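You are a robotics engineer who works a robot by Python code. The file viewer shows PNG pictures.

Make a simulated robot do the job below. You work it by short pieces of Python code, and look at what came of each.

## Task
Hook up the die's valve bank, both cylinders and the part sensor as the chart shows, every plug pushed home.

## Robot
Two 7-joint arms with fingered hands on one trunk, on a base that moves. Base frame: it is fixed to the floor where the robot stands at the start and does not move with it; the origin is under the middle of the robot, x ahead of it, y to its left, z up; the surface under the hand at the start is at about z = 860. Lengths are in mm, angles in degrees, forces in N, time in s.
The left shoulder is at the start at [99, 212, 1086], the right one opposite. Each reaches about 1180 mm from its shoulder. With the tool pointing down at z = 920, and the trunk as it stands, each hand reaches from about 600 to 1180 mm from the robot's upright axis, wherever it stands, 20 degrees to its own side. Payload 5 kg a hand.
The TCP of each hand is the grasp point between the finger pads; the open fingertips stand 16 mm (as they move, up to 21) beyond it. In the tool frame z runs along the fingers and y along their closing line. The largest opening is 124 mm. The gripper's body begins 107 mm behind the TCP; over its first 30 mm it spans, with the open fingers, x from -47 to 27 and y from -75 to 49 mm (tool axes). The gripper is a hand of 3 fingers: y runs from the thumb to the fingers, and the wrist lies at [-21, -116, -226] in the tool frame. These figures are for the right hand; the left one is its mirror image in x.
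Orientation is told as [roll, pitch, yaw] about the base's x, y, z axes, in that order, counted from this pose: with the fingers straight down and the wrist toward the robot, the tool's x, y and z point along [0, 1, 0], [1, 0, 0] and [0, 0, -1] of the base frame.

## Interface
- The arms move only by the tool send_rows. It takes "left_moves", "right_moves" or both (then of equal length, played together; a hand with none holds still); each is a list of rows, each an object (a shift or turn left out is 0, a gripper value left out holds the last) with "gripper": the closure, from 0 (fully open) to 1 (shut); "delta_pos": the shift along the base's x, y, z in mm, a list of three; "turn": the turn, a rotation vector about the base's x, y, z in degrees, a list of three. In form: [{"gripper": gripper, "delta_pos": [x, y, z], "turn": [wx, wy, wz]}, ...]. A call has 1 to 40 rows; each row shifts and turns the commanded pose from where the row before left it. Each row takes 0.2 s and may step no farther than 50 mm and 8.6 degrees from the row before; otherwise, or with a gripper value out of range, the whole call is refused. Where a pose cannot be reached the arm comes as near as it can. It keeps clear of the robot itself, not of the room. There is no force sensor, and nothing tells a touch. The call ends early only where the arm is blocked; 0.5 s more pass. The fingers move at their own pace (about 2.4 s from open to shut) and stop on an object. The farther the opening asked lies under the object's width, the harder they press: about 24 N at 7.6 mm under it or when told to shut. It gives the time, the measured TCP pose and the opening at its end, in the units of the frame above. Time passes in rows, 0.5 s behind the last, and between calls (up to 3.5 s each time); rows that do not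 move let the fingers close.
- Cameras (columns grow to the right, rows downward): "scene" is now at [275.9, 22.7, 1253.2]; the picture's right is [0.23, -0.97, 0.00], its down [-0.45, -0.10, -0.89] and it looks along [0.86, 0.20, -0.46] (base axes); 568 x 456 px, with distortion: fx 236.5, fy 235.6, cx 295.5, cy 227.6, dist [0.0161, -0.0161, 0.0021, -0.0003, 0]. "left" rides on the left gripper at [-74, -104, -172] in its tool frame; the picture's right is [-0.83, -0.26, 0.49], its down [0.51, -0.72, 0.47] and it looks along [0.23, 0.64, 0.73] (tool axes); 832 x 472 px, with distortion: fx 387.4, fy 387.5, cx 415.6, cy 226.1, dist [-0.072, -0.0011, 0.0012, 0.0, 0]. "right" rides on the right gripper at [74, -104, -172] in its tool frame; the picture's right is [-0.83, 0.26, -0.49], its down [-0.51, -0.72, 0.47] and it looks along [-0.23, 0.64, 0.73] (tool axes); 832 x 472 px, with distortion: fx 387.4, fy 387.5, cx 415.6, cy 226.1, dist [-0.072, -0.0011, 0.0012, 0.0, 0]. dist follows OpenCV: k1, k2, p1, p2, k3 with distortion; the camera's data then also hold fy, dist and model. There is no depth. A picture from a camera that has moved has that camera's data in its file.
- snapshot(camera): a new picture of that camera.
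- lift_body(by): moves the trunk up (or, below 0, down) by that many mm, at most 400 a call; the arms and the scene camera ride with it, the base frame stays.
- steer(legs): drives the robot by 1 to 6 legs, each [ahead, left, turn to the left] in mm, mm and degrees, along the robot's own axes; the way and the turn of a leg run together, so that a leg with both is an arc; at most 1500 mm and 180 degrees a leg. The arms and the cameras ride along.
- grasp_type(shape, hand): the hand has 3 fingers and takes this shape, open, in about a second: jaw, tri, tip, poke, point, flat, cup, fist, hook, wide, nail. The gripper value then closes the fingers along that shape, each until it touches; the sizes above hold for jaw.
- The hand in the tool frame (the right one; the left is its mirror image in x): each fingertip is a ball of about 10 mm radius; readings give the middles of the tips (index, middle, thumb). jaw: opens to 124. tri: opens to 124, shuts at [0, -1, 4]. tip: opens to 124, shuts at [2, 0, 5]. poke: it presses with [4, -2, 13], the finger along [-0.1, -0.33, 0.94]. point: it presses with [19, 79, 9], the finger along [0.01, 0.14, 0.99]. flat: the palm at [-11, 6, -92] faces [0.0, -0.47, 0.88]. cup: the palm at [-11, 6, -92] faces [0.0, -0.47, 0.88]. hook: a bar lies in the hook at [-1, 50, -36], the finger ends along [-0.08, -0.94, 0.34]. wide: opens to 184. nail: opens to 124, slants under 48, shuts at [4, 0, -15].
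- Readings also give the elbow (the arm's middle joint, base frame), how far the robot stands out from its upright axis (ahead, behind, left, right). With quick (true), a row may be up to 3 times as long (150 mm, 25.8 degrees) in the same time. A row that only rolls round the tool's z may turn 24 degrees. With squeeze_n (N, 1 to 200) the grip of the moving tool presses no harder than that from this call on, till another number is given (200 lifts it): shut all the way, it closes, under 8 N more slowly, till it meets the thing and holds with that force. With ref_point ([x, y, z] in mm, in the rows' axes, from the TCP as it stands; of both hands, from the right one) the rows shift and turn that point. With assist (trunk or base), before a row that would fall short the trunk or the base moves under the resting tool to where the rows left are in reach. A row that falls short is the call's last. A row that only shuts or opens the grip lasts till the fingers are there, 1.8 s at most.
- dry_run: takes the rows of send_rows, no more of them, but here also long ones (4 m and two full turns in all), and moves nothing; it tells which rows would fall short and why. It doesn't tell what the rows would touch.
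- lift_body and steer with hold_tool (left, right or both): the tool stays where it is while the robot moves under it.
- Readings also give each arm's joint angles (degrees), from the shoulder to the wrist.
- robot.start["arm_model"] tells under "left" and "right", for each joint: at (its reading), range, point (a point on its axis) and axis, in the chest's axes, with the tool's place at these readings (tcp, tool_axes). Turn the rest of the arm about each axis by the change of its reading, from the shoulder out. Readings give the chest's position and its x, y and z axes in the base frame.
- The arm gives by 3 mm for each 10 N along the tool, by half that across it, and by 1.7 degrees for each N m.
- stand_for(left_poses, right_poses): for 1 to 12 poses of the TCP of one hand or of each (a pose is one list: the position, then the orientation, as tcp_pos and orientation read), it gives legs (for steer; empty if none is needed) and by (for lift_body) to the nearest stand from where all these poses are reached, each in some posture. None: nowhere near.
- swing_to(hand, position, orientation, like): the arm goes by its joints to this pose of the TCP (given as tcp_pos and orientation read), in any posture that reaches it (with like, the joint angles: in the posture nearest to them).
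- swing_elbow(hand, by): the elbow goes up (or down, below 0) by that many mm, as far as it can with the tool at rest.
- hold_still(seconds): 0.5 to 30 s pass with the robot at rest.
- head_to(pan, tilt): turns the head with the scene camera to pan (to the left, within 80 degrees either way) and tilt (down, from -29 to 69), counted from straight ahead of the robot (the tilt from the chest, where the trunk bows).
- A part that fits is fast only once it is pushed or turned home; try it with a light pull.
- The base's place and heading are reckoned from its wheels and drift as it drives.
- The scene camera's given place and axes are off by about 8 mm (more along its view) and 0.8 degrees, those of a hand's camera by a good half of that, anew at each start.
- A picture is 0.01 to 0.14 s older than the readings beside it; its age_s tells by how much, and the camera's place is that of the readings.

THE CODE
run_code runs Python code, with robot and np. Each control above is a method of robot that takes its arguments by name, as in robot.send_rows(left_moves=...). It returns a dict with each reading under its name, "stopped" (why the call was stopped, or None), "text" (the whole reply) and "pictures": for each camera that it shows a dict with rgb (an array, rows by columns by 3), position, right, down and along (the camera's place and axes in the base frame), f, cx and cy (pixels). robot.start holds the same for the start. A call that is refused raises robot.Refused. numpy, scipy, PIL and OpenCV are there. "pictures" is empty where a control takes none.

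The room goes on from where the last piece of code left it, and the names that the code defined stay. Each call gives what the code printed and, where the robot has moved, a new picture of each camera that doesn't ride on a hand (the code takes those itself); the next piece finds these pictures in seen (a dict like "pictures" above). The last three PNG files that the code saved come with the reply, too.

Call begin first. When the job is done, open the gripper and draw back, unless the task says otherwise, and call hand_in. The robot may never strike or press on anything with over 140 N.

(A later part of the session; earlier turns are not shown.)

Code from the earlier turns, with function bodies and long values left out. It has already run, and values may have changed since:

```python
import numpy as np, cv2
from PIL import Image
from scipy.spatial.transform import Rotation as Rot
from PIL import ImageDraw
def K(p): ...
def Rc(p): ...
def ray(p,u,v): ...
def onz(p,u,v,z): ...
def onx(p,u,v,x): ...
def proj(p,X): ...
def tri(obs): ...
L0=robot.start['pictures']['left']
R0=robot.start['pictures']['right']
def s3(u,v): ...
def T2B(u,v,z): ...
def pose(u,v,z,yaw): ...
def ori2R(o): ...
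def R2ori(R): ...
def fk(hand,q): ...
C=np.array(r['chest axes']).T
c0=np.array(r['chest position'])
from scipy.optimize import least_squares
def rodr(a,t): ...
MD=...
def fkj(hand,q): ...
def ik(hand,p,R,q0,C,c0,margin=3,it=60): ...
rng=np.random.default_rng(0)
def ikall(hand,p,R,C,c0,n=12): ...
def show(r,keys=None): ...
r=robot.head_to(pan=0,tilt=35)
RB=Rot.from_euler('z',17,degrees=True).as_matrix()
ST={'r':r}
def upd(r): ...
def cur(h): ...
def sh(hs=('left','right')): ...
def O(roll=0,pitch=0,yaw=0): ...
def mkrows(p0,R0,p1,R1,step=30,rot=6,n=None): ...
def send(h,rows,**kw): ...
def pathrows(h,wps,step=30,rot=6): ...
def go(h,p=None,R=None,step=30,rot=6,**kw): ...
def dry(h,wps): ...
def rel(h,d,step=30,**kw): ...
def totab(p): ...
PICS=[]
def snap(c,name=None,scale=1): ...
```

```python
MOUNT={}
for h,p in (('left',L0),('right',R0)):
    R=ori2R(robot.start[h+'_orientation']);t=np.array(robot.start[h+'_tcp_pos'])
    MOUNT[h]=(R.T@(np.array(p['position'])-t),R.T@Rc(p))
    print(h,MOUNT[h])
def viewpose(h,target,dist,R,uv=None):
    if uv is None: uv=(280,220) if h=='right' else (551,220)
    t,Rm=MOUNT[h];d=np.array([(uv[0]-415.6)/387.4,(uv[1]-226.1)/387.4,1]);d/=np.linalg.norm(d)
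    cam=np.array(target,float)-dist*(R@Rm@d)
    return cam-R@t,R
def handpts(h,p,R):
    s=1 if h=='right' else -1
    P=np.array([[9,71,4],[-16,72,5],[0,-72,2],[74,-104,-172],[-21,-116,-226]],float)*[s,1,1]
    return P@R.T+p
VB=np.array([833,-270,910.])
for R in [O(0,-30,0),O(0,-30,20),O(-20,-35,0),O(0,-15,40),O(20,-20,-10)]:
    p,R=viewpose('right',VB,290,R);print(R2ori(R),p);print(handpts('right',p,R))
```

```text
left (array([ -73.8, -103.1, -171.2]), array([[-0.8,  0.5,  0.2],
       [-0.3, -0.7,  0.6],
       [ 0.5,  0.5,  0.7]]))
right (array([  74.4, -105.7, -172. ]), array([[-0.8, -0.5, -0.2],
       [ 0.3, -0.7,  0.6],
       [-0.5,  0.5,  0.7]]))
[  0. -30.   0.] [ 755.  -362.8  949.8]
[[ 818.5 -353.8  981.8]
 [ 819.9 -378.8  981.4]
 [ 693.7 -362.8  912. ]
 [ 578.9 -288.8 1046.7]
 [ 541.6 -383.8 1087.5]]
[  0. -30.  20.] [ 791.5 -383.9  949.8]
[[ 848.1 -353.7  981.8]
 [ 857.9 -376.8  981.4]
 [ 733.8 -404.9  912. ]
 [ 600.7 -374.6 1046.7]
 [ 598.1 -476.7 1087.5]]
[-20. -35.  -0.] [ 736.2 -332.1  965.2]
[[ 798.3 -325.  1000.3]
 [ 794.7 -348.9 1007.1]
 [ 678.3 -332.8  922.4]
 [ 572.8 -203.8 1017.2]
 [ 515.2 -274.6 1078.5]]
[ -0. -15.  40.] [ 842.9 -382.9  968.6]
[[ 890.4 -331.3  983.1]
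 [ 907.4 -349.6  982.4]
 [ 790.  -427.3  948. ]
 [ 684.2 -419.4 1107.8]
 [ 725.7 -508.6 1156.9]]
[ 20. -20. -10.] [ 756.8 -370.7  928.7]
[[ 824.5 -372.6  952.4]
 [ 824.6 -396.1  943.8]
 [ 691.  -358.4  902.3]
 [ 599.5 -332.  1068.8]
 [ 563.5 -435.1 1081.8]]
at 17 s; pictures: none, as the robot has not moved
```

```python
def montage(ims,name,cols=2,scale=1):
    w=max(i.shape[1] for i in ims);h=max(i.shape[0] for i in ims);rows=(len(ims)+cols-1)//cols
    M=np.zeros((rows*h,cols*w,3),np.uint8)
    for k,i in enumerate(ims): M[(k//cols)*h:(k//cols)*h+i.shape[0],(k%cols)*w:(k%cols)*w+i.shape[1]]=i
    im=Image.fromarray(M)
    if scale!=1: im=im.resize((int(im.width*scale),int(im.height*scale)),Image.LANCZOS)
    im.save(name+'.png')
views=[([730,-365,960],O(0,-30,0)),([720,-420,965],O(0,-30,25)),([710,-340,975],O(-20,-35,0)),([730,-420,960],O(20,-20,-10)),([740,-600,960],O(0,-30,10)),([730,-560,975],O(-15,-30,-10))]
dry('right',views)
ims=[]
for p,R in views:
    go('right',p,R);upd(robot.hold_still(seconds=0.6));sh('right');q=snap('right');ims.append(q['rgb'])
montage(ims,'a')
```

```text
every row is in reach
right fingertips at the last pose, as now bent (base frame): [[927.0, -307.0, 1004.0], [928.0, -331.0, 1009.0], [803.0, -330.0, 936.0]]
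right [ 732.3 -365.7  959.1] [ -0.1 -30.1  -0.1] w 123.8 q [125.5, 62.9, -87.7, 134.7, 25.2, -74.0, 81.3] elb [ 342.8 -795.6 1083.4]
right [ 720.3 -419.3  964.1] [  0.2 -29.9  25.2] w 123.8 q [127.0, 78.6, -88.6, 128.7, 48.6, -34.5, 47.9] elb [ 227.1 -846.6 1088.3]
right [ 709.  -339.8  976.2] [-20.2 -35.2  -0.2] w 123.8 q [128.4, 49.0, -90.9, 137.2, 17.4, -104.2, 77.5] elb [ 439.4 -719.5 1093.1]
right [ 730.9 -422.1  958.9] [ 19.8 -20.  -10.1] w 123.8 q [121.8, 73.8, -80.4, 130.4, 42.6, -57.8, 83.1] elb [ 264.1 -834.6 1074.8]
right [ 739.6 -598.4  961.6] [  0.5 -30.   10. ] w 123.8 q [117.6, 89.1, -78.9, 121.1, 52.3, -32.7, 43.3] elb [ 139.8 -859.9 1078.5]
right [ 730.2 -559.   975.2] [-15.1 -29.7  -9.8] w 123.8 q [121.2, 74.5, -80.6, 131.7, 24.7, -82.2, 68.0] elb [ 257.5 -836.  1079.1]
at 31 s; pictures: scene, a.png
```

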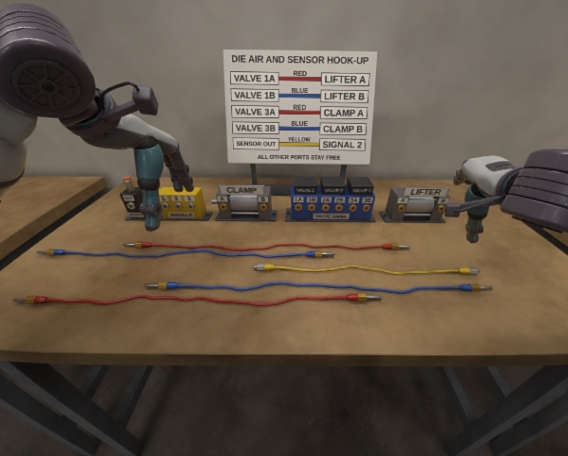

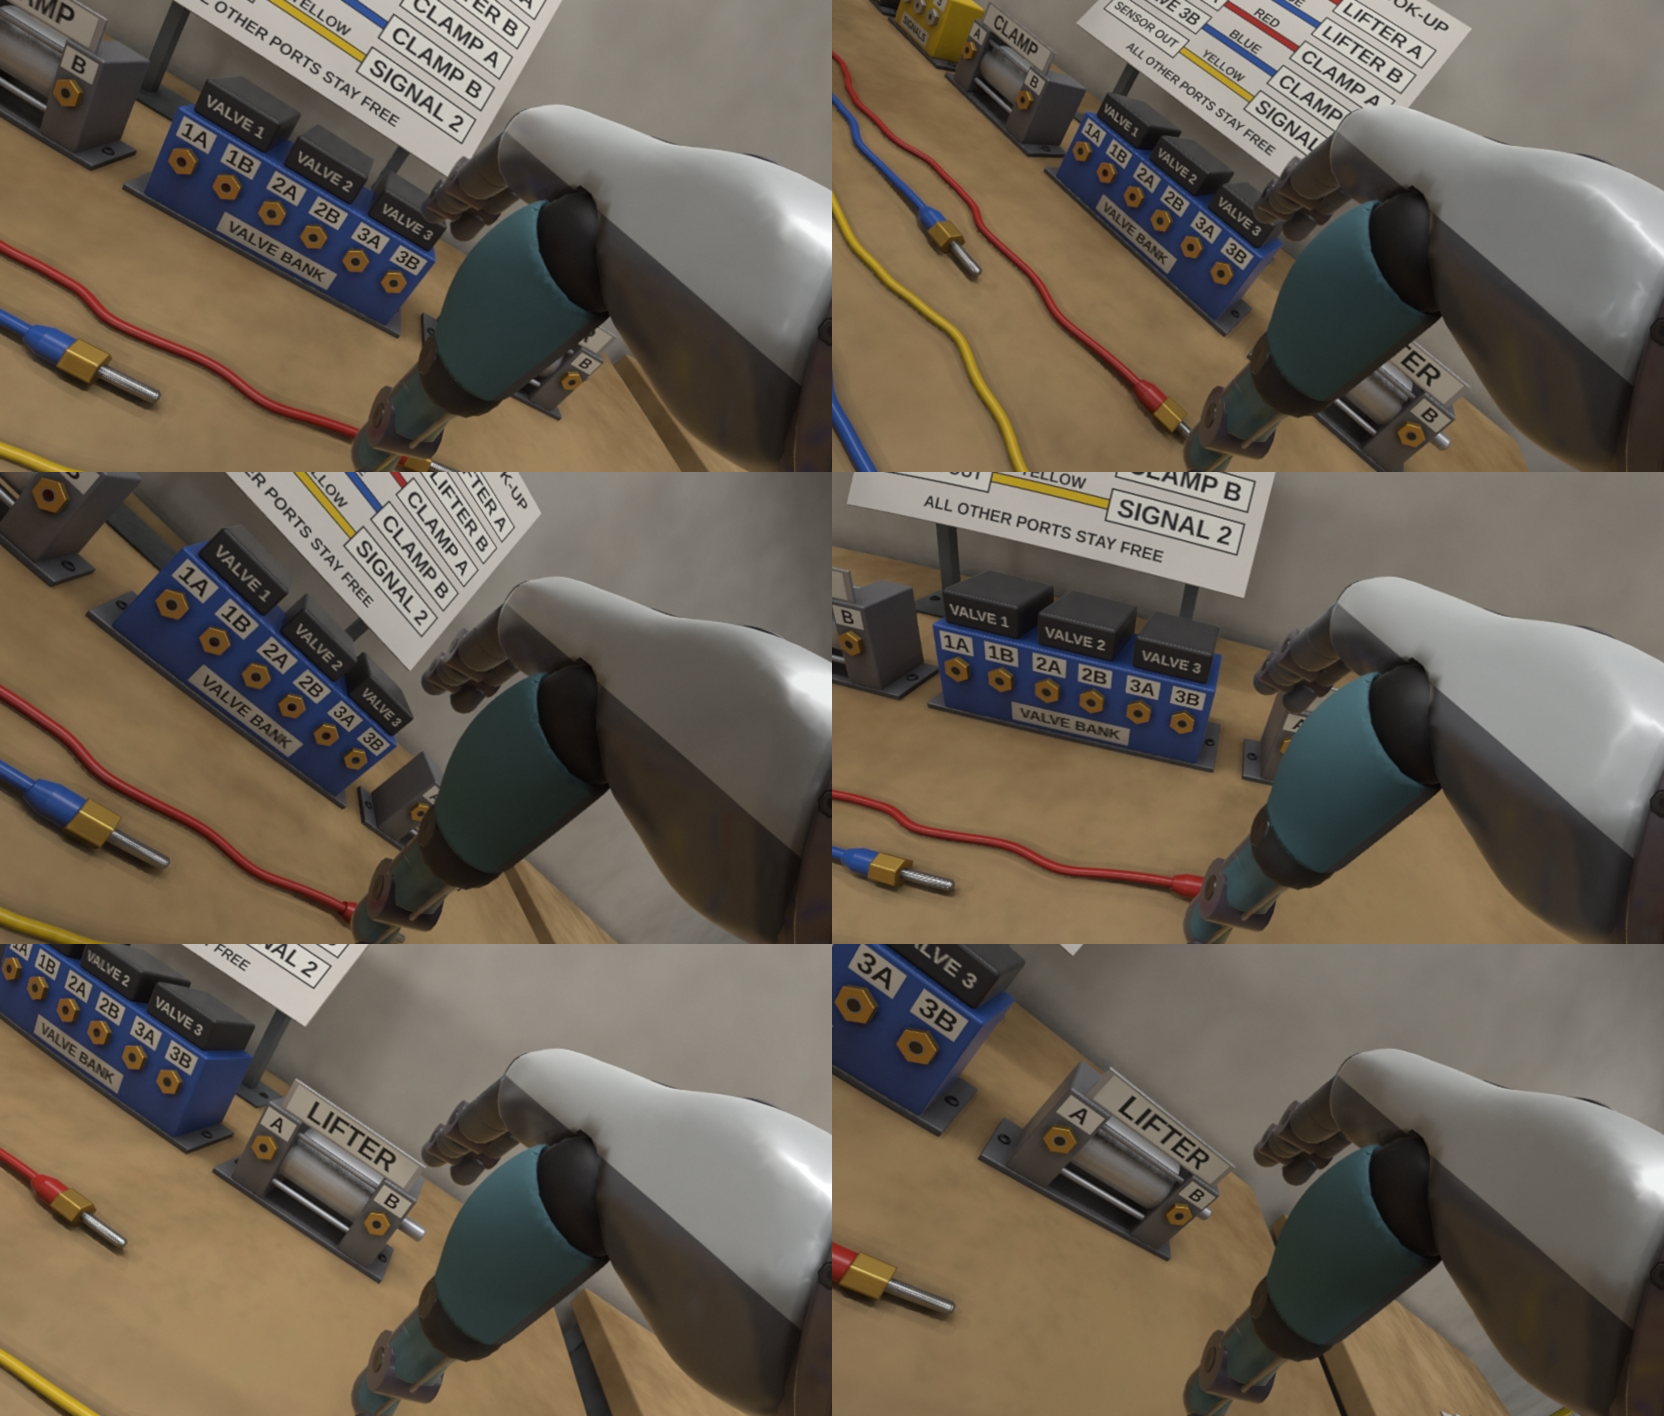

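```python
go('right',[700,-560,1030],O(0,0,0))
views=[([730,-170,960],O(0,-30,0)),([720,-110,965],O(0,-30,-25)),([710,-190,975],O(20,-35,0)),([730,90,960],O(-20,-20,10)),([730,280,960],O(0,-30,0)),([720,370,965],O(0,-30,-25)),([720,340,975],O(20,-30,0)),([720,100,975],O(15,-30,0))]
dry('left',views)
ims=[]
for p,R in views:
    go('left',p,R);upd(robot.hold_still(seconds=0.6));sh('left');q=snap('left');ims.append(q['rgb'])
montage(ims[:4],'a');montage(ims[4:],'b')
```

```text
every row is in reach
left fingertips at the last pose, as now bent (base frame): [[723.0, 318.0, 1005.0], [714.0, 340.0, 1010.0], [601.0, 288.0, 937.0]]
left [ 728.8 -170.4  960.7] [ -0.  -30.1   0.2] w 123.7 q [105.7, 32.5, -67.1, 129.4, 14.6, -99.8, 72.9] elb [495.7 271.1 952.9]
left [ 722.  -110.1  963.7] [ -0.3 -30.  -25.2] w 123.7 q [102.9, 52.6, -61.2, 131.7, 33.7, -62.7, 55.7] elb [393.5 400.1 975.9]
left [ 709.2 -191.3  975.6] [ 20.  -35.    0.1] w 123.7 q [136.4, 21.9, -98.6, 125.6, 27.1, -114.9, 91.5] elb [ 551.3  185.7 1155.7]
left [732.3  90.3 959.9] [-20.  -20.    9.9] w 123.8 q [127.2, 75.4, -88.0, 129.7, 42.3, -54.5, 83.9] elb [ 250.3  495.6 1095.2]
left [730.8 280.9 959.7] [  0.2 -29.7   0.2] w 123.8 q [122.4, 90.3, -85.2, 124.2, 39.0, -41.4, 58.5] elb [ 127.3  518.6 1090.6]
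left [716.7 369.5 964.1] [  0.  -30.2 -25. ] w 123.8 q [120.7, 95.0, -83.6, 104.8, 121.5, -28.0, -33.7] elb [  91.9  521.5 1094.1]
left [720.2 339.5 975.1] [ 19.9 -29.8   0. ] w 123.8 q [117.1, 89.6, -78.4, 126.3, 27.8, -57.3, 54.7] elb [ 135.4  519.  1091.5]
left [721.1 100.7 976.6] [ 15.2 -30.3  -0.3] w 123.8 q [121.5, 66.4, -81.8, 136.1, 23.6, -84.3, 69.3] elb [ 319.8  465.9 1080.9]
at 54 s; pictures: scene, a.png, b.png
```

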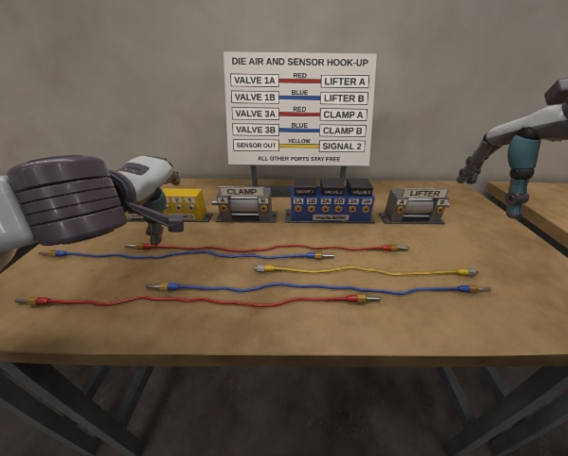

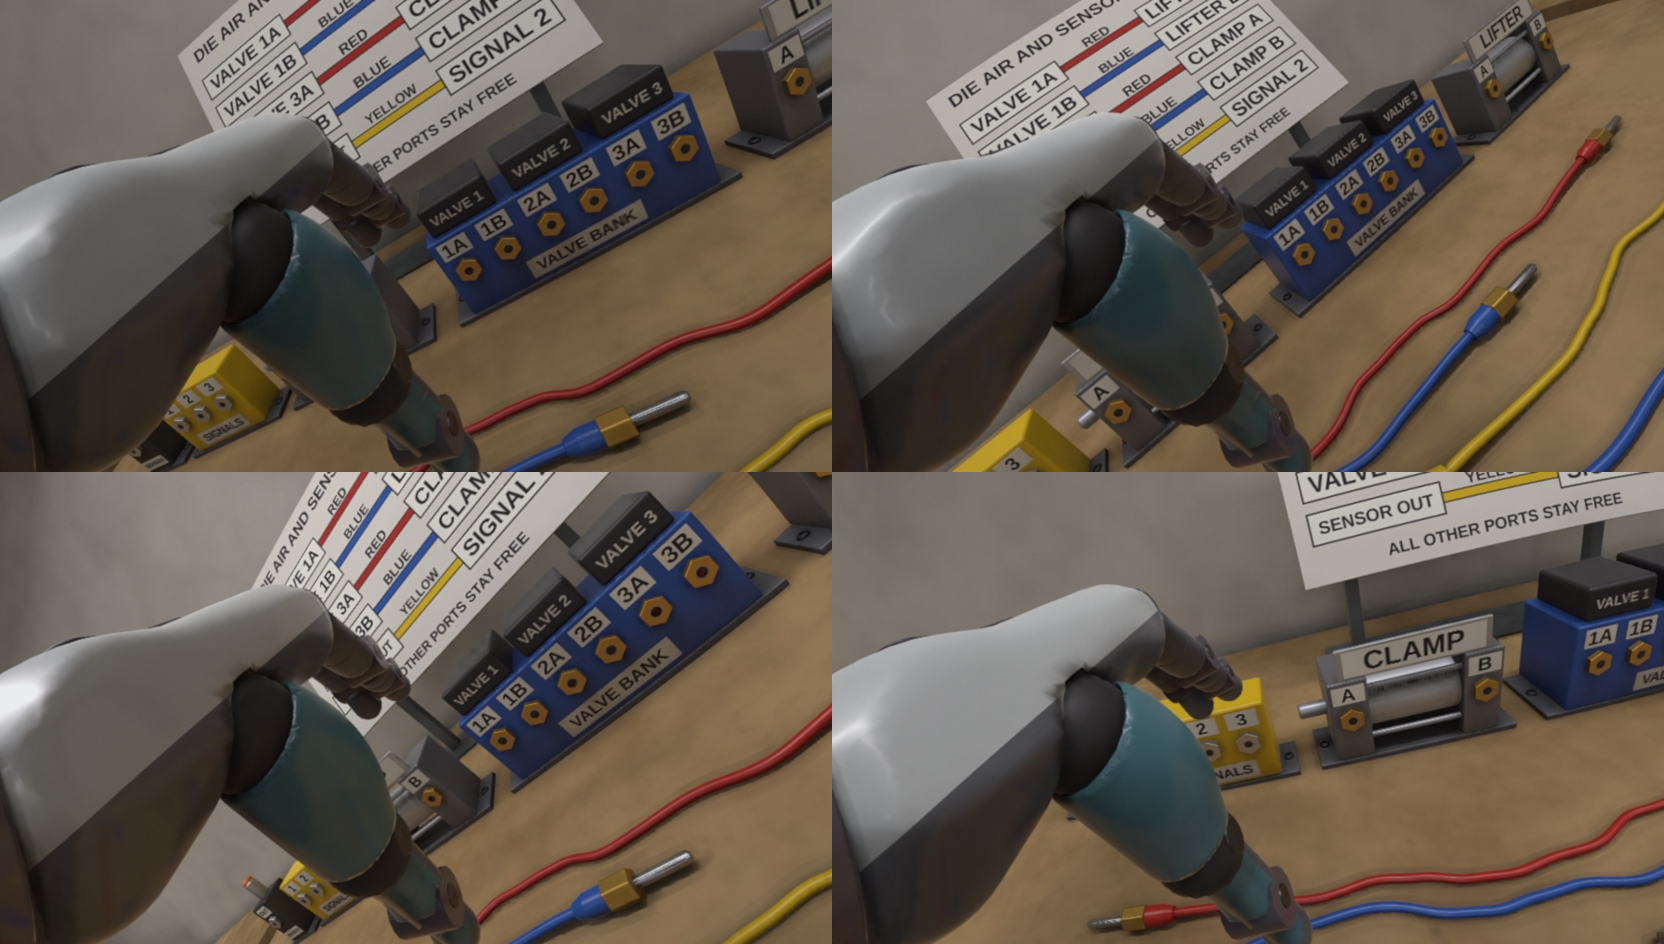

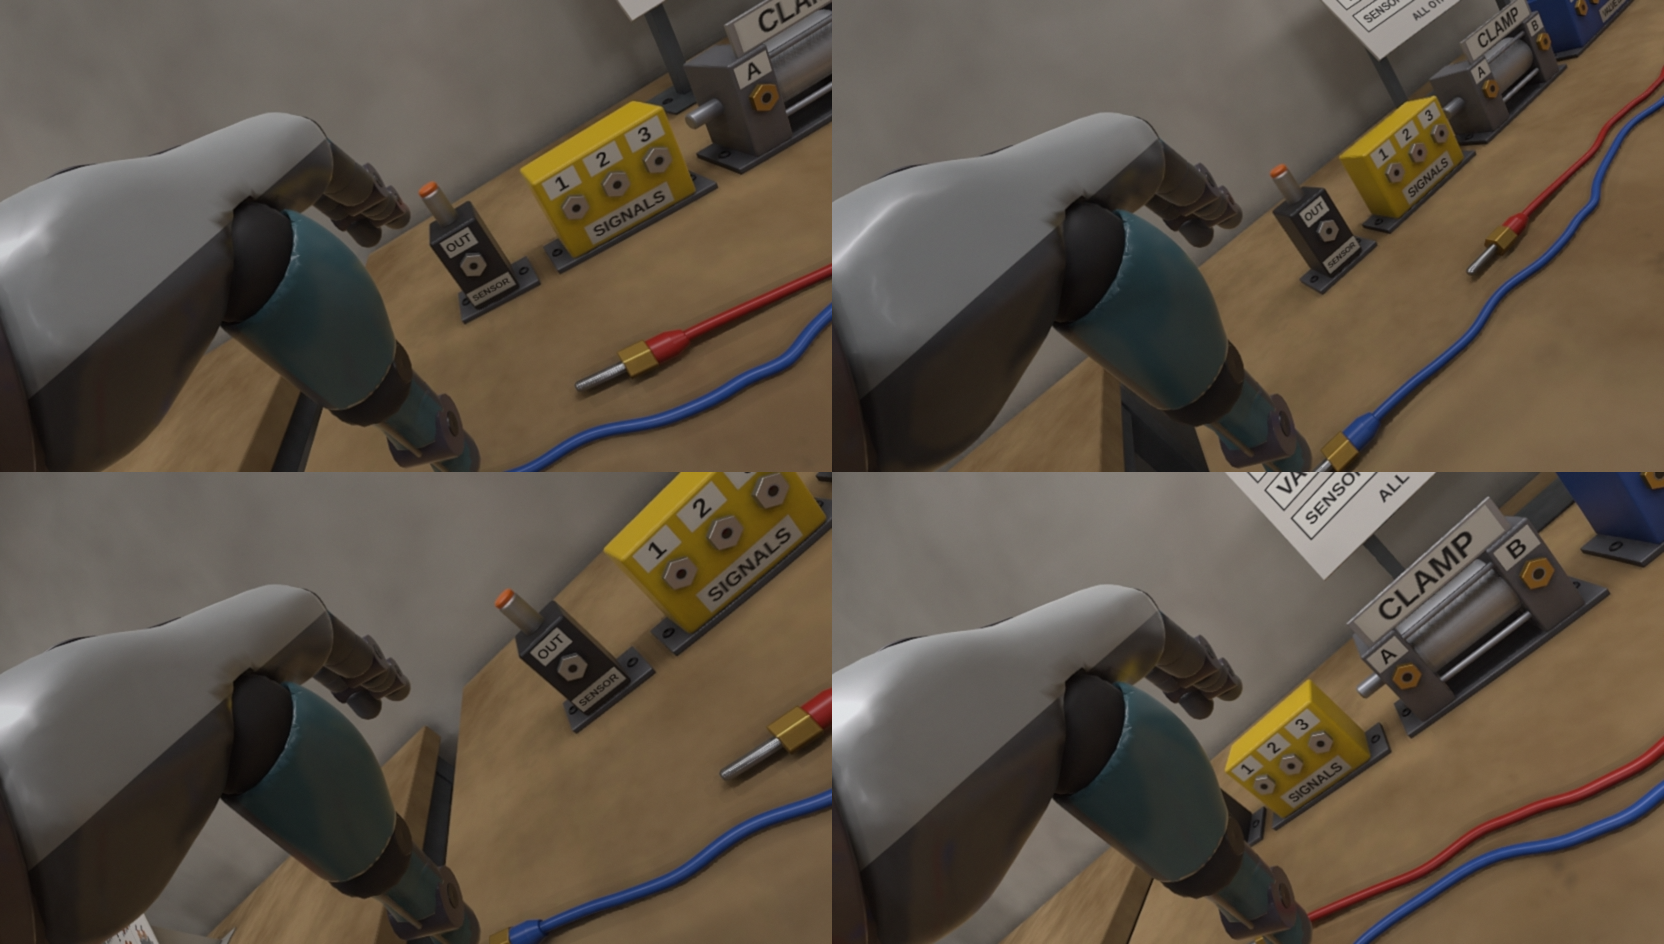

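```python
from scipy import ndimage as ndi
seeds={
0:{'CA':(461,185),'CB':(563,121),'1A':(658,63),'1B':(696,41),'2A':(733,17),'S3':(387,231)},
1:{'CB':(96,12),'1A':(191,70),'1B':(227,92),'2A':(265,116),'2B':(300,137),'3A':(336,160),'3B':(370,180)},
2:{'CB':(65,93),'1A':(181,162),'1B':(226,188),'2A':(271,214),'2B':(313,237),'3A':(355,261),'3B':(393,283),'LB':(572,382)},
3:{'CB':(1023-832,100),'1A':(1081-832,152),'1B':(1105-832,173),'2A':(1132-832,197),'2B':(1160-832,221),'3A':(1190-832,248),'3B':(1221-832,274),'LB':(1411-832,436)},
4:{'CB':(48,495-472),'1A':(171,605-472),'1B':(213,641-472),'2A':(255,677-472),'2B':(291,707-472),'3A':(326,736-472),'3B':(355,760-472)},
5:{'CB':(849-832,644-472),'1A':(955-832,671-472),'1B':(999-832,681-472),'2A':(1046-832,692-472),'2B':(1091-832,702-472),'3A':(1138-832,714-472),'3B':(1182-832,723-472)},
6:{'1A':(9,969-944),'1B':(36,988-944),'2A':(66,1010-944),'2B':(97,1033-944),'3A':(132,1057-944),'3B':(167,1082-944),'LA':(263,1148-944),'LB':(377,1224-944)},
7:{'3A':(853-832,1004-944),'3B':(916-832,1047-944),'LA':(1059-832,1141-944),'LB':(1179-832,1216-944)},
8:{'1A':(469,271),'1B':(508,249),'2A':(552,225),'2B':(594,201),'3A':(641,174),'3B':(685,149),'LA':(799,82)},
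9:{'1A':(1305-832,255),'1B':(1334-832,230),'2A':(1363-832,204),'2B':(1390-832,181),'3A':(1417-832,158),'3B':(1440-832,137),'LA':(1495-832,89),'CA':(1119-832,413)},
10:{'1A':(502,741-472),'1B':(534,714-472),'2A':(572,683-472),'2B':(611,650-472),'3A':(656,612-472),'3B':(702,572-472),'CB':(432,798-472)},
11:{'S3':(1248-832,744-472),'CA':(1353-832,721-472),'CB':(1487-832,691-472),'1A':(1600-832,664-472),'1B':(1640-832,654-472)},
12:{'SO':(473,266),'S1':(576,208),'S2':(617,185),'S3':(659,161),'CA':(766,98)},
13:{'SO':(1329-832,231),'S1':(1397-832,173),'S2':(1420-832,153),'S3':(1442-832,133),'CA':(1493-832,89),'CB':(1545-832,42)},
14:{'SO':(572,668-472),'S1':(681,574-472),'S2':(726,533-472),'S3':(773,491-472)},
15:{'S1':(1264-832,786-472),'S2':(1291-832,766-472),'S3':(1321-832,743-472),'CA':(1407-832,677-472),'CB':(1539-832,574-472)},
}
def blob(p,u,v,rad=None):
    g=p['rgb'][:,:,0].astype(float)*.7+p['rgb'][:,:,1]*.3
    S=6;W=9
    ys,xs=np.mgrid[-W*S:W*S+1,-W*S:W*S+1]/S
    G=ndi.map_coordinates(g,[ys+v,xs+u],order=3,mode='nearest');rr=np.hypot(xs,ys)
    Gs=ndi.gaussian_filter(G,S*.8);k=np.argmin(np.where(rr<3,Gs,1e9));lo=Gs.ravel()[k]
    best=None
    rk=np.hypot(xs-xs.ravel()[k],ys-ys.ravel()[k])
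    hi=np.percentile(G[rk<7],70)
    lab,_=ndi.label(G<(lo+hi)/2);m=lab==lab.ravel()[k]
    return u+xs[m].mean(),v+ys[m].mean(),np.sqrt(m.sum()/np.pi)/S
OBS=[];tiles=[]
for i,d in seeds.items():
    for n,(u,v) in d.items():
        a,b,rr_=blob(PICS[i],u,v)
        ok=np.hypot(a-u,b-v)<2 and rr_<7.5
        if ok:OBS.append((i,n,a,b))
        else: print('bad',i,n,a-u,b-v,rr_)
names=sorted({o[1] for o in OBS})
PT={}
for n in names:
    X,res=tri([(PICS[i],u,v) for i,m,u,v in OBS if m==n]);PT[n]=X;print(n,X,res)
# camera pose vs reading
for q in PICS:
    p,R=q['pose'][q['cam']];print(q['id'],R.T@(q['position']-p),Rot.from_matrix(MOUNT[q['cam']][1].T@R.T@Rc(q)).as_rotvec(degrees=True).round(2).tolist())
```

```text
1A [ 829.1 -189.5  908.6] [1.8, 1.6, 1.9, 0.6, 2.0, 2.9, 0.6, 2.4, 1.7, 2.8, 1.4]
1B [ 829.  -225.4  908.7] [1.9, 1.6, 2.0, 0.6, 2.0, 2.9, 0.6, 2.3, 1.8, 2.6, 1.4]
2A [ 829.3 -263.3  908.6] [2.1, 1.4, 2.0, 0.5, 2.1, 2.7, 1.0, 2.4, 1.9, 2.6]
2B [ 829.6 -299.3  908.6] [1.2, 1.9, 0.3, 2.1, 2.4, 1.3, 2.5, 2.1, 2.7]
3A [ 829.6 -337.4  908.8] [1.0, 1.9, 0.2, 2.0, 2.3, 1.5, 1.0, 2.6, 2.4, 2.7]
3B [ 829.4 -373.4  908.9] [1.1, 2.0, 0.3, 2.2, 2.3, 1.5, 1.0, 2.5, 2.6, 2.7]
CA [830.8  13.  906.5] [0.8, 2.0, 1.8, 0.7, 1.8, 0.9]
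CB [830.7 -95.1 907.8] [2.0, 1.2, 1.9, 1.0, 2.2, 2.8, 3.2, 2.3, 3.1, 1.9]
LA [ 829.1 -466.6  907.9] [1.3, 2.3, 1.6, 1.9]
LB [ 825.4 -574.3  911.8] [0.7, 0.9, 0.7, 1.0]
S1 [831.6 167.8 906.1] [0.4, 1.3, 1.2, 0.9]
S2 [831.6 133.7 906.1] [0.5, 1.3, 1.2, 0.9]
S3 [831.2  99.7 906.3] [1.2, 1.0, 0.5, 1.6, 1.2, 0.6]
SO [833.9 258.9 905.3] [0.5, 0.6, 0.6]
0 [ -74.2 -103.4 -170.7] [0.06, -0.08, -0.1]
1 [  73.4 -103.1 -169.8] [-0.1, 0.09, 0.1]
2 [  73.2 -105.  -171.5] [-0.03, 0.08, -0.06]
3 [  73.6 -105.7 -171.2] [0.05, 0.03, 0.11]
4 [  72.8 -104.4 -173.1] [0.03, 0.11, 0.06]
5 [  73.9 -104.  -172.3] [-0.03, -0.12, 0.04]
6 [  75.  -105.2 -171.3] [-0.1, 0.02, 0.01]
7 [  73.7 -104.8 -172.4] [-0.02, 0.14, -0.09]
8 [ -74.7 -104.1 -170.4] [0.01, -0.13, -0.23]
9 [ -75.3 -103.3 -172.2] [0.08, -0.29, -0.05]
10 [ -74.  -105.3 -171.1] [0.05, -0.25, -0.13]
11 [ -73.9 -104.  -172.7] [0.03, -0.25, -0.12]
12 [ -73.5 -104.8 -172.4] [-0.02, -0.2, -0.11]
13 [ -73.3 -102.1 -171.2] [0.06, -0.19, -0.16]
14 [ -74.7 -103.8 -171.3] [0.08, -0.29, -0.05]
15 [ -74.1 -104.7 -171.4] [0.15, -0.14, -0.03]
at 54 s; pictures: none, as the robot has not moved
```

```python
def corrected(q,x):
    o=dict(q);R=np.array([q['raw'][k] for k in ('right','down','along')]).T
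    U,_,Vt=np.linalg.svd(R);R=U@Vt
    o['position']=q['raw']['position']+R@x[:3];R2=R@Rot.from_rotvec(x[3:6],degrees=True).as_matrix()
    o['right'],o['down'],o['along']=R2.T;return o
def BA(OBS,sp=None,sr=None):
    names=sorted({o[1] for o in OBS});ids=sorted({o[0] for o in OBS})
    x0=np.r_[np.zeros(12),np.concatenate([PT[n] for n in names]),np.zeros(6*len(ids) if sp else 0)]
    by={i:[o for o in OBS if o[0]==i] for i in ids};N=12+3*len(names)
    def f(x):
        res=[];P=dict(zip(names,x[12:N].reshape(-1,3)))
        for k,i in enumerate(ids):
            q=PICS[i];c=x[:6] if q['cam']=='left' else x[6:12]
            if sp:c=c+x[N+6*k:N+6*k+6]
            uv=np.atleast_2d(proj(corrected(q,c),[P[o[1]] for o in by[i]]))
            res.append(((uv-np.array([o[2:] for o in by[i]]))/.2).ravel())
        res.append(x[:12]/np.tile([4,4,4,.5,.5,.5],2))
        if sp:res.append(x[N:]/np.tile([sp]*3+[sr]*3,len(ids)))
        return np.concatenate(res)
    s=least_squares(f,x0,loss='soft_l1',f_scale=2)
    e=f(s.x)[:2*len(OBS)]*.2
    cov=np.linalg.inv(s.jac.T@s.jac)
    print('rms px',round(e.std(),3),'max',np.abs(e).max().round(2));print('L',s.x[:6].round(2).tolist(),'R',s.x[6:12].round(2).tolist());print('sd',np.sqrt(np.diag(cov))[:12].round(2).tolist())
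    if sp:print('per image',s.x[N:].reshape(-1,6).std(0).round(2).tolist())
    return {'left':s.x[:6],'right':s.x[6:12]},dict(zip(names,s.x[12:N].reshape(-1,3)))
cal,P1=BA(OBS)
for n in names:print(n,P1[n])
cal2,P2=BA(OBS,.5,.1)
for n in names:print(n,P2[n])
```

```text
rms px 0.621 max 2.33
L [-1.73, -2.57, 2.67, 0.37, 0.42, -0.01] R [-1.8, 1.81, -0.05, 0.05, 0.54, 0.26]
sd [0.32, 0.3, 0.2, 0.03, 0.04, 0.02, 0.32, 0.33, 0.17, 0.04, 0.04, 0.03]
1A [ 831.  -192.   909.7]
1B [ 830.5 -227.9  909.9]
2A [ 830.1 -265.7  909.9]
2B [ 829.4 -301.5  910.1]
3A [ 829.3 -339.5  910. ]
3B [ 828.9 -375.3  910.2]
CA [832.4  10.1 909.6]
CB [832.1 -98.  909.2]
LA [ 828.2 -468.6  910.3]
LB [ 823.3 -575.6  911.5]
S1 [833.8 164.7 908.9]
S2 [833.4 130.7 909.1]
S3 [833.   96.8 909.3]
SO [833.5 256.  909.6]
rms px 0.031 max 0.1
L [-0.6, -0.36, 1.41, 0.5, 0.09, -0.09] R [1.09, 1.23, 2.01, -0.0, -0.22, 0.11]
sd [0.8, 0.89, 0.72, 0.12, 0.1, 0.08, 0.82, 0.93, 0.8, 0.12, 0.12, 0.09]
per image [0.33, 0.24, 0.32, 0.05, 0.07, 0.04]
1A [ 830.3 -190.8  909.2]
1B [ 830.  -226.8  909.3]
2A [ 829.7 -264.7  909.3]
2B [ 829.5 -300.6  909.4]
3A [ 829.3 -338.5  909.4]
3B [ 829.1 -374.4  909.5]
CA [831.7  11.2 909.1]
CB [831.  -96.8 909.1]
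LA [ 828.4 -468.   909.6]
LB [ 828.5 -575.6  909.4]
S1 [832.6 166.1 908.9]
S2 [832.4 132.1 908.9]
S3 [832.2  98.1 909. ]
SO [832.4 257.1 909.2]
at 54 s; pictures: none, as the robot has not moved
```

```python
CAL=cal2;PT=P2
def refine(q,obs,verbose=True,sp=.6,sr=.12):
    # obs: list of (X,u,v)
    c=CAL[q['cam']] if q['cam'] in CAL else np.zeros(6)
    if not obs:
        q.update(corrected(q,c));return q
    X=np.array([o[0] for o in obs]);uv=np.array([o[1:] for o in obs])
    def f(x): return np.r_[((np.atleast_2d(proj(corrected(q,c+x),X))-uv)/.1).ravel(),x/np.array([sp]*3+[sr]*3)]
    s=least_squares(f,np.zeros(6),loss='soft_l1',f_scale=2)
    q.update(corrected(q,c+s.x))
    if verbose:print('pic',q['id'],'n',len(obs),'corr',s.x.round(2).tolist(),'maxres',np.abs(f(s.x)[:-6]*.1).max().round(2))
    return q
for q in PICS: refine(q,[(PT[n],u,v) for i,n,u,v in OBS if i==q['id']],False)
def crop(q,c,half=60,S=6,grid=True,marks=(),hy=None):
    hy=hy or half
    u0,v0=int(round(c[0]))-half,int(round(c[1]))-hy
    im=Image.fromarray(q['rgb']).crop((u0,v0,u0+2*half,v0+2*hy)).resize((2*half*S,2*hy*S),Image.BICUBIC)
    d=ImageDraw.Draw(im)
    if grid:
        st=10 if half<=70 else 20
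        for u in range((u0//st+1)*st,u0+2*half,st):
            x=(u-u0+.5)*S;d.line([x,0,x,8],fill='white');d.text((x-8,9),str(u),fill='white')
        for v in range((v0//st+1)*st,v0+2*hy,st):
            y=(v-v0+.5)*S;d.line([0,y,8,y],fill='white');d.text((10,y-5),str(v),fill='white')
    for m in marks:
        m=np.atleast_2d(m);pts=[((a-u0+.5)*S,(b-v0+.5)*S) for a,b in m]
        if len(pts)==1:
            x,y=pts[0];d.line([x-5,y,x+5,y],fill=(0,255,0));d.line([x,y-5,x,y+5],fill=(0,255,0))
        else: d.line(pts,fill=(0,255,0))
    d.text((im.width-40,im.height-14),'#%d'%q['id'],fill='yellow')
    return np.array(im)
montage([crop(PICS[2],(90,365),80,5,hy=55),crop(PICS[4],(95,355),80,5,hy=55),crop(PICS[10],(635,410),80,5,hy=55),crop(PICS[5],(70,400),80,5,hy=55),crop(PICS[7],(60,90),80,5,hy=55),crop(PICS[14],(720,60),80,5,hy=55)],'a')
```

```text
at 54 s; pictures: a.png
```

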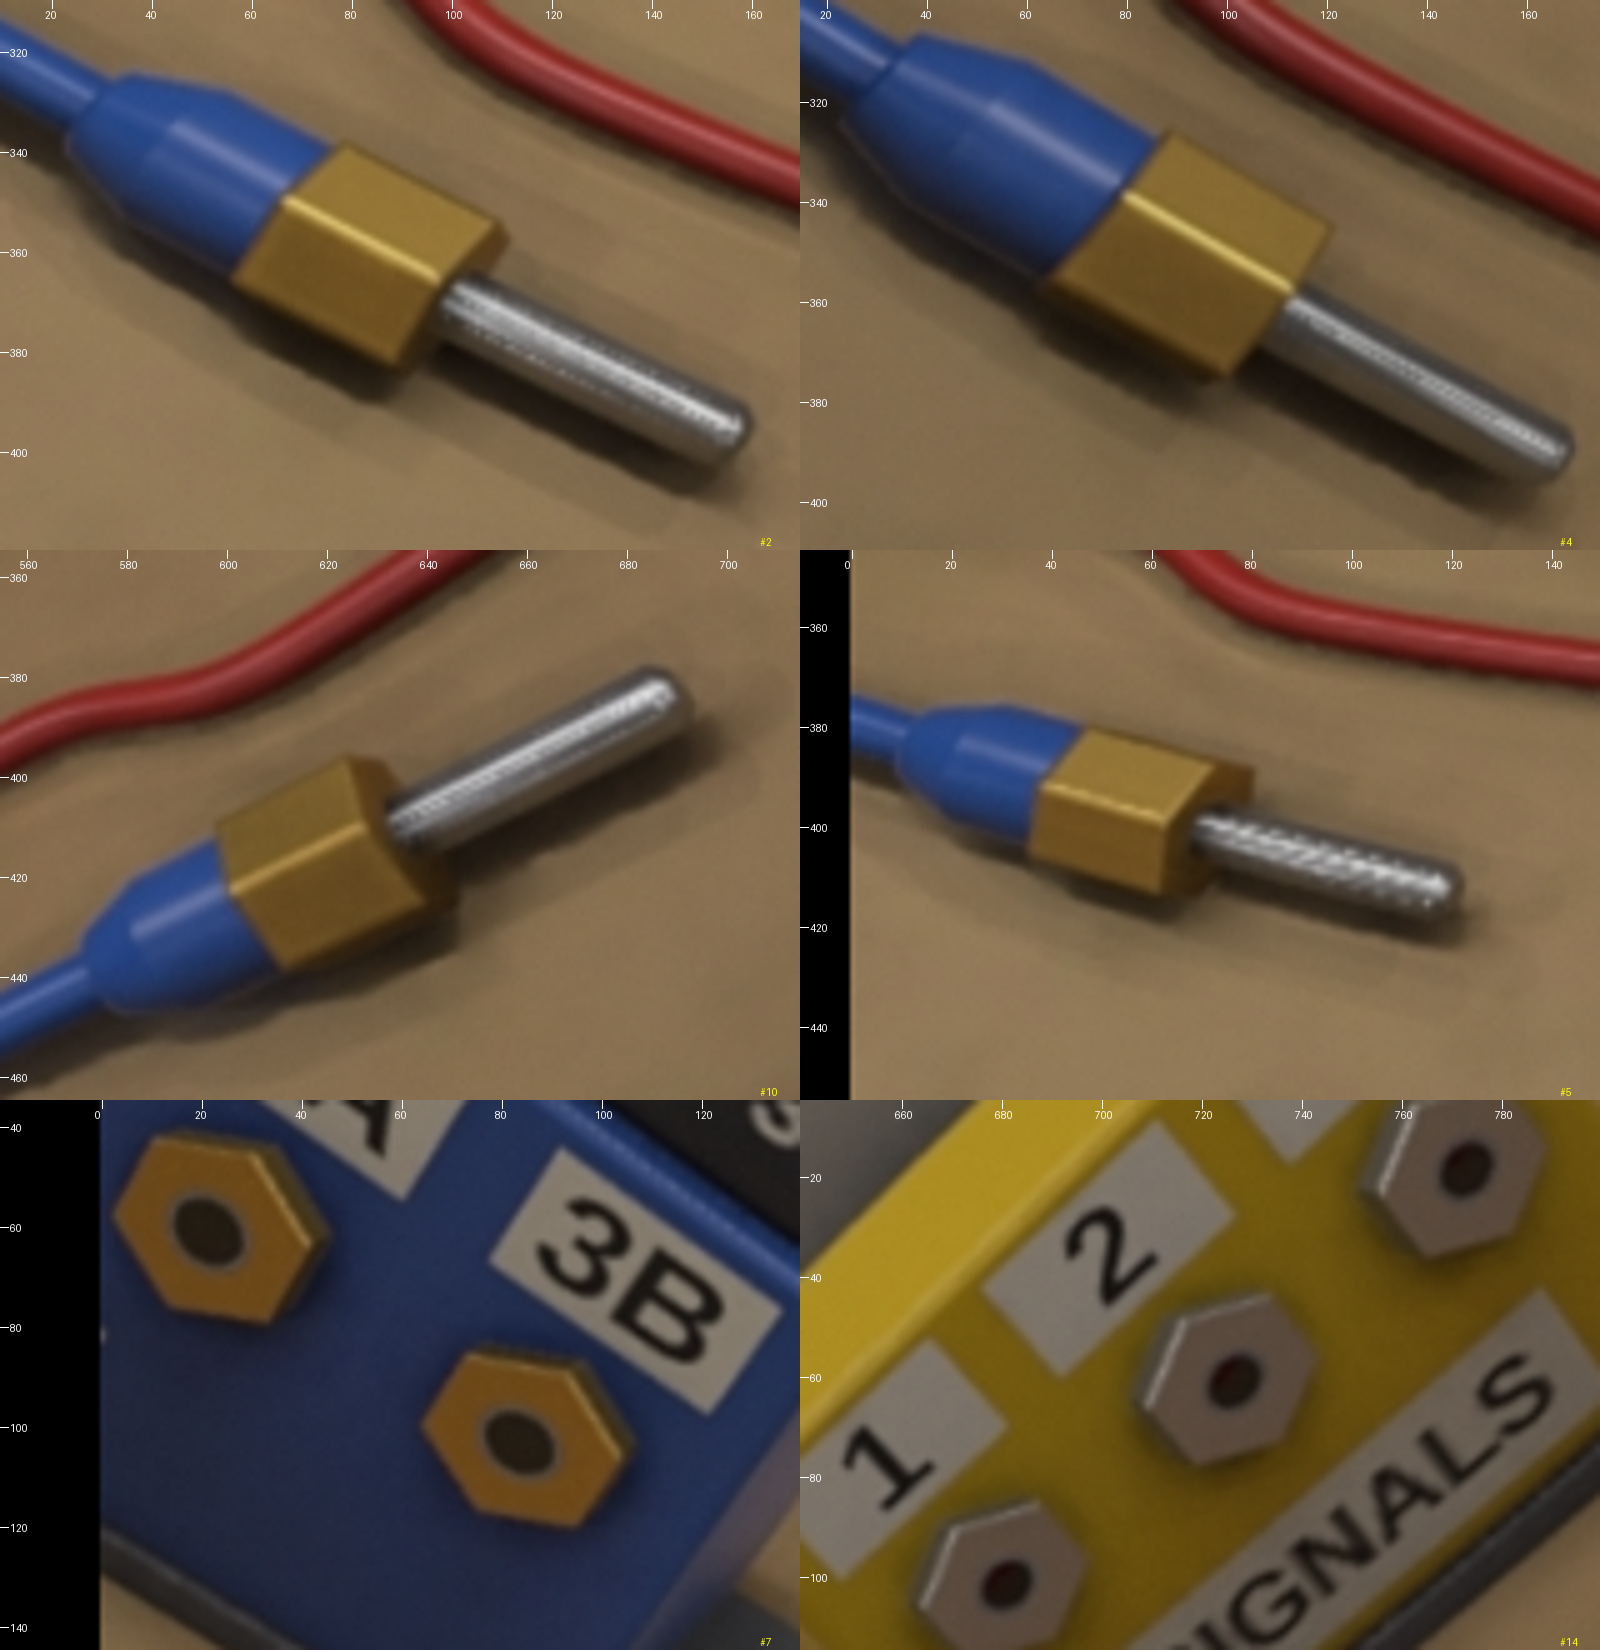

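```python
def tp(i,u0,v0,x,y,S=5): return (PICS[i],u0+x/S-.5,v0+y/S-.5)
F={'ntb':[(285,200),(325,193),(232,340),(243,237)],'ntf':[(440,280),(493,292),(365,272),(365,272)],'ftb':[(345,143),(370,130),(215,272),(287,178)],'ftf':[(500,222),(535,225),(348,205),(415,213)],'nsb':[(232,280),(245,285),(285,420),(230,305)],'nsf':[(395,365),(425,378),(425,352),(360,343)],'tip':[(737,432),(757,457),(672,147),(650,340)],'bootend':[(95,110),(82,82),(100,415),(110,200)],'cone':[(178,155),(185,140),(155,395),(175,210)]}
org=[(2,10,310),(4,15,300),(10,555,355),(5,-10,345)]
for k,v in F.items(): print(k,tri([tp(*o,*xy) for o,xy in zip(org,v)]))
q=PICS[7]
print('bore',[onx(q,*tp(7,-20,35,x,y)[1:],829.1) for x,y in [(484,330),(556,355),(510,311),(528,374),(422,325),(622,360)]])
q=PICS[14]
print('bore',[onx(q,*tp(14,640,5,x,y)[1:],832.4) for x,y in [(408,292),(461,272),(430,256),(439,310),(345,312),(520,255)]])
# stem width
q=PICS[4];o=q['position'];X=np.array([696,-250,867.]);d=(X-o)@q['along'];print('stem dia',68/5*d/387.4)
```

```text
ntb (array([ 686.2, -228.1,  873.6]), [0.2, 0.0, 0.1, 0.1])
ntf (array([ 685.7, -243.5,  874.1]), [0.1, 0.3, 0.1, 0.3])
ftb (array([ 693.8, -228.1,  874.1]), [0.2, 0.2, 0.1, 0.2])
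ftf (array([ 693.8, -243.7,  874.1]), [0.2, 0.1, 0.2, 0.2])
nsb (array([ 681.6, -227.7,  866.4]), [0.3, 0.6, 0.0, 0.4])
nsf (array([ 681.5, -243.7,  866.6]), [0.3, 0.3, 0.1, 0.3])
tip (array([ 689.5, -272.3,  867. ]), [0.4, 0.3, 0.7, 0.4])
bootend (array([ 688.1, -208.5,  869.3]), [0.2, 0.6, 0.7, 0.3])
cone (array([ 687.6, -216.9,  870.2]), [0.2, 0.7, 0.7, 0.9])
bore [array([ 829.1, -370.8,  908.4]), array([ 829.1, -377.9,  910.8]), array([ 829.1, -371.9,  912.2]), array([ 829.1, -376.7,  906.8]), array([ 829.1, -365.5,  904.5]), array([ 829.1, -383.6,  915. ])]
bore [array([832.4, 135.1, 910.4]), array([832.4, 129.2, 907.5]), array([832.4, 130.8, 912. ]), array([832.4, 133.7, 905.7]), array([832.4, 141.8, 914.1]), array([832.4, 123. , 903.9])]
stem dia 5.906153923398399
at 54 s; pictures: none, as the robot has not moved
```

```python
def grip(h,g,n=1,**kw): return send(h,[{'gripper':g}]*n,**kw)
go('left',[650,60,1040],O(0,-20,-30))
go('right',[720,-300,1020],O(0,0,45))
go('right',[720,-250,1000],O(0,0,90))
sh()
for shape in ('jaw','tri','tip','nail'):
    upd(robot.grasp_type(shape=shape,hand='right'))
    for g in (0.5,0.65,0.75,0.82,0.88,1):
        r=grip('right',g);print(shape,g,r['right_gripper_width'],r['right_fingertips'])
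        if g==0.88: snap('left');snap('right')
upd(robot.grasp_type(shape='jaw',hand='right'))
montage([q['rgb'] for q in PICS[-8:]],'a')
```

```text
left [ 649.3   59.8 1041. ] [ -0.2 -19.6 -29.5] w 123.8 q [125.4, 78.2, -70.0, 132.0, 76.2, -53.6, 31.8] elb [ 229.4  499.3 1096.5]
right [ 719.8 -250.3 1000.7] [ 0.2 -0.2 90. ] w 123.8 q [121.8, 42.4, -67.0, 97.6, 110.6, -79.5, -33.6] elb [ 471.6 -682.4 1070.8]
jaw 0.5 61.5 [[8.4, 39.4, 5.3], [-15.4, 39.2, 5.0], [0.0, -41.8, 3.9]]
jaw 0.65 43.7 [[7.4, 30.8, 4.2], [-15.0, 29.8, 4.4], [-0.2, -32.1, 2.7]]
jaw 0.75 30.0 [[7.5, 24.0, 5.5], [-15.7, 24.0, 5.6], [-0.1, -23.8, 3.8]]
jaw 0.82 21.0 [[8.9, 18.8, 3.5], [-14.4, 20.1, 6.1], [0.2, -19.3, 2.8]]
jaw 0.88 15.3 [[9.4, 17.3, 4.6], [-15.1, 16.5, 4.8], [-0.2, -17.6, 3.1]]
jaw 1 0.0 [[7.9, 5.1, 5.5], [-15.7, 2.1, 3.1], [-0.1, -7.2, 2.8]]
tri 0.5 58.6 [[11.5, 38.7, 4.3], [-11.6, 38.8, 3.5], [-0.6, -36.9, 4.4]]
tri 0.65 42.6 [[12.1, 30.4, 4.8], [-11.7, 29.7, 5.0], [0.3, -29.9, 2.7]]
tri 0.75 29.7 [[12.0, 25.4, 5.5], [-11.6, 25.5, 5.0], [-0.5, -25.6, 2.8]]
tri 0.82 23.4 [[11.8, 19.6, 4.5], [-12.1, 20.6, 3.9], [0.0, -19.2, 3.3]]
tri 0.88 14.0 [[12.6, 16.9, 4.6], [-11.5, 16.3, 4.6], [0.4, -16.9, 3.5]]
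tri 1 0.0 [[12.5, 4.9, 5.5], [-12.5, 5.0, 4.0], [0.3, -4.6, 3.4]]
tip 0.5 60.7 [[0.8, 39.8, 5.4], [-13.7, -4.0, -57.7], [-0.1, -41.5, 4.2]]
tip 0.65 44.8 [[1.0, 31.2, 5.7], [-13.7, -4.0, -57.7], [0.6, -32.8, 4.3]]
tip 0.75 28.7 [[2.0, 24.8, 4.7], [-13.7, -4.0, -57.7], [-0.9, -26.2, 3.3]]
tip 0.82 22.1 [[2.6, 19.4, 5.0], [-13.7, -4.0, -57.7], [-0.1, -19.8, 2.8]]
tip 0.88 14.4 [[3.3, 13.0, 4.7], [-13.2, -5.3, -58.0], [1.5, -13.5, 2.3]]
tip 1 0.0 [[4.1, 4.8, 4.6], [-13.2, -3.8, -60.1], [-0.7, -10.8, 3.5]]
nail 0.5 62.3 [[1.2, 40.4, -3.4], [-12.8, -4.3, -56.7], [-0.3, -42.9, -4.6]]
nail 0.65 42.8 [[2.9, 31.3, -13.7], [-12.8, -4.3, -56.7], [2.1, -32.9, -15.6]]
nail 0.75 31.4 [[4.1, 25.4, -14.2], [-12.4, -4.5, -57.6], [2.5, -27.2, -17.2]]
nail 0.82 22.5 [[4.9, 20.8, -14.6], [-11.3, -4.6, -56.1], [3.2, -21.6, -16.3]]
nail 0.88 14.5 [[4.4, 16.7, -15.5], [-12.5, -5.4, -57.3], [3.0, -18.1, -16.9]]
nail 1 0.0 [[6.9, 5.9, -14.9], [-13.4, -4.0, -59.3], [3.4, -8.8, -17.0]]
at 96 s; pictures: scene, a.png
```

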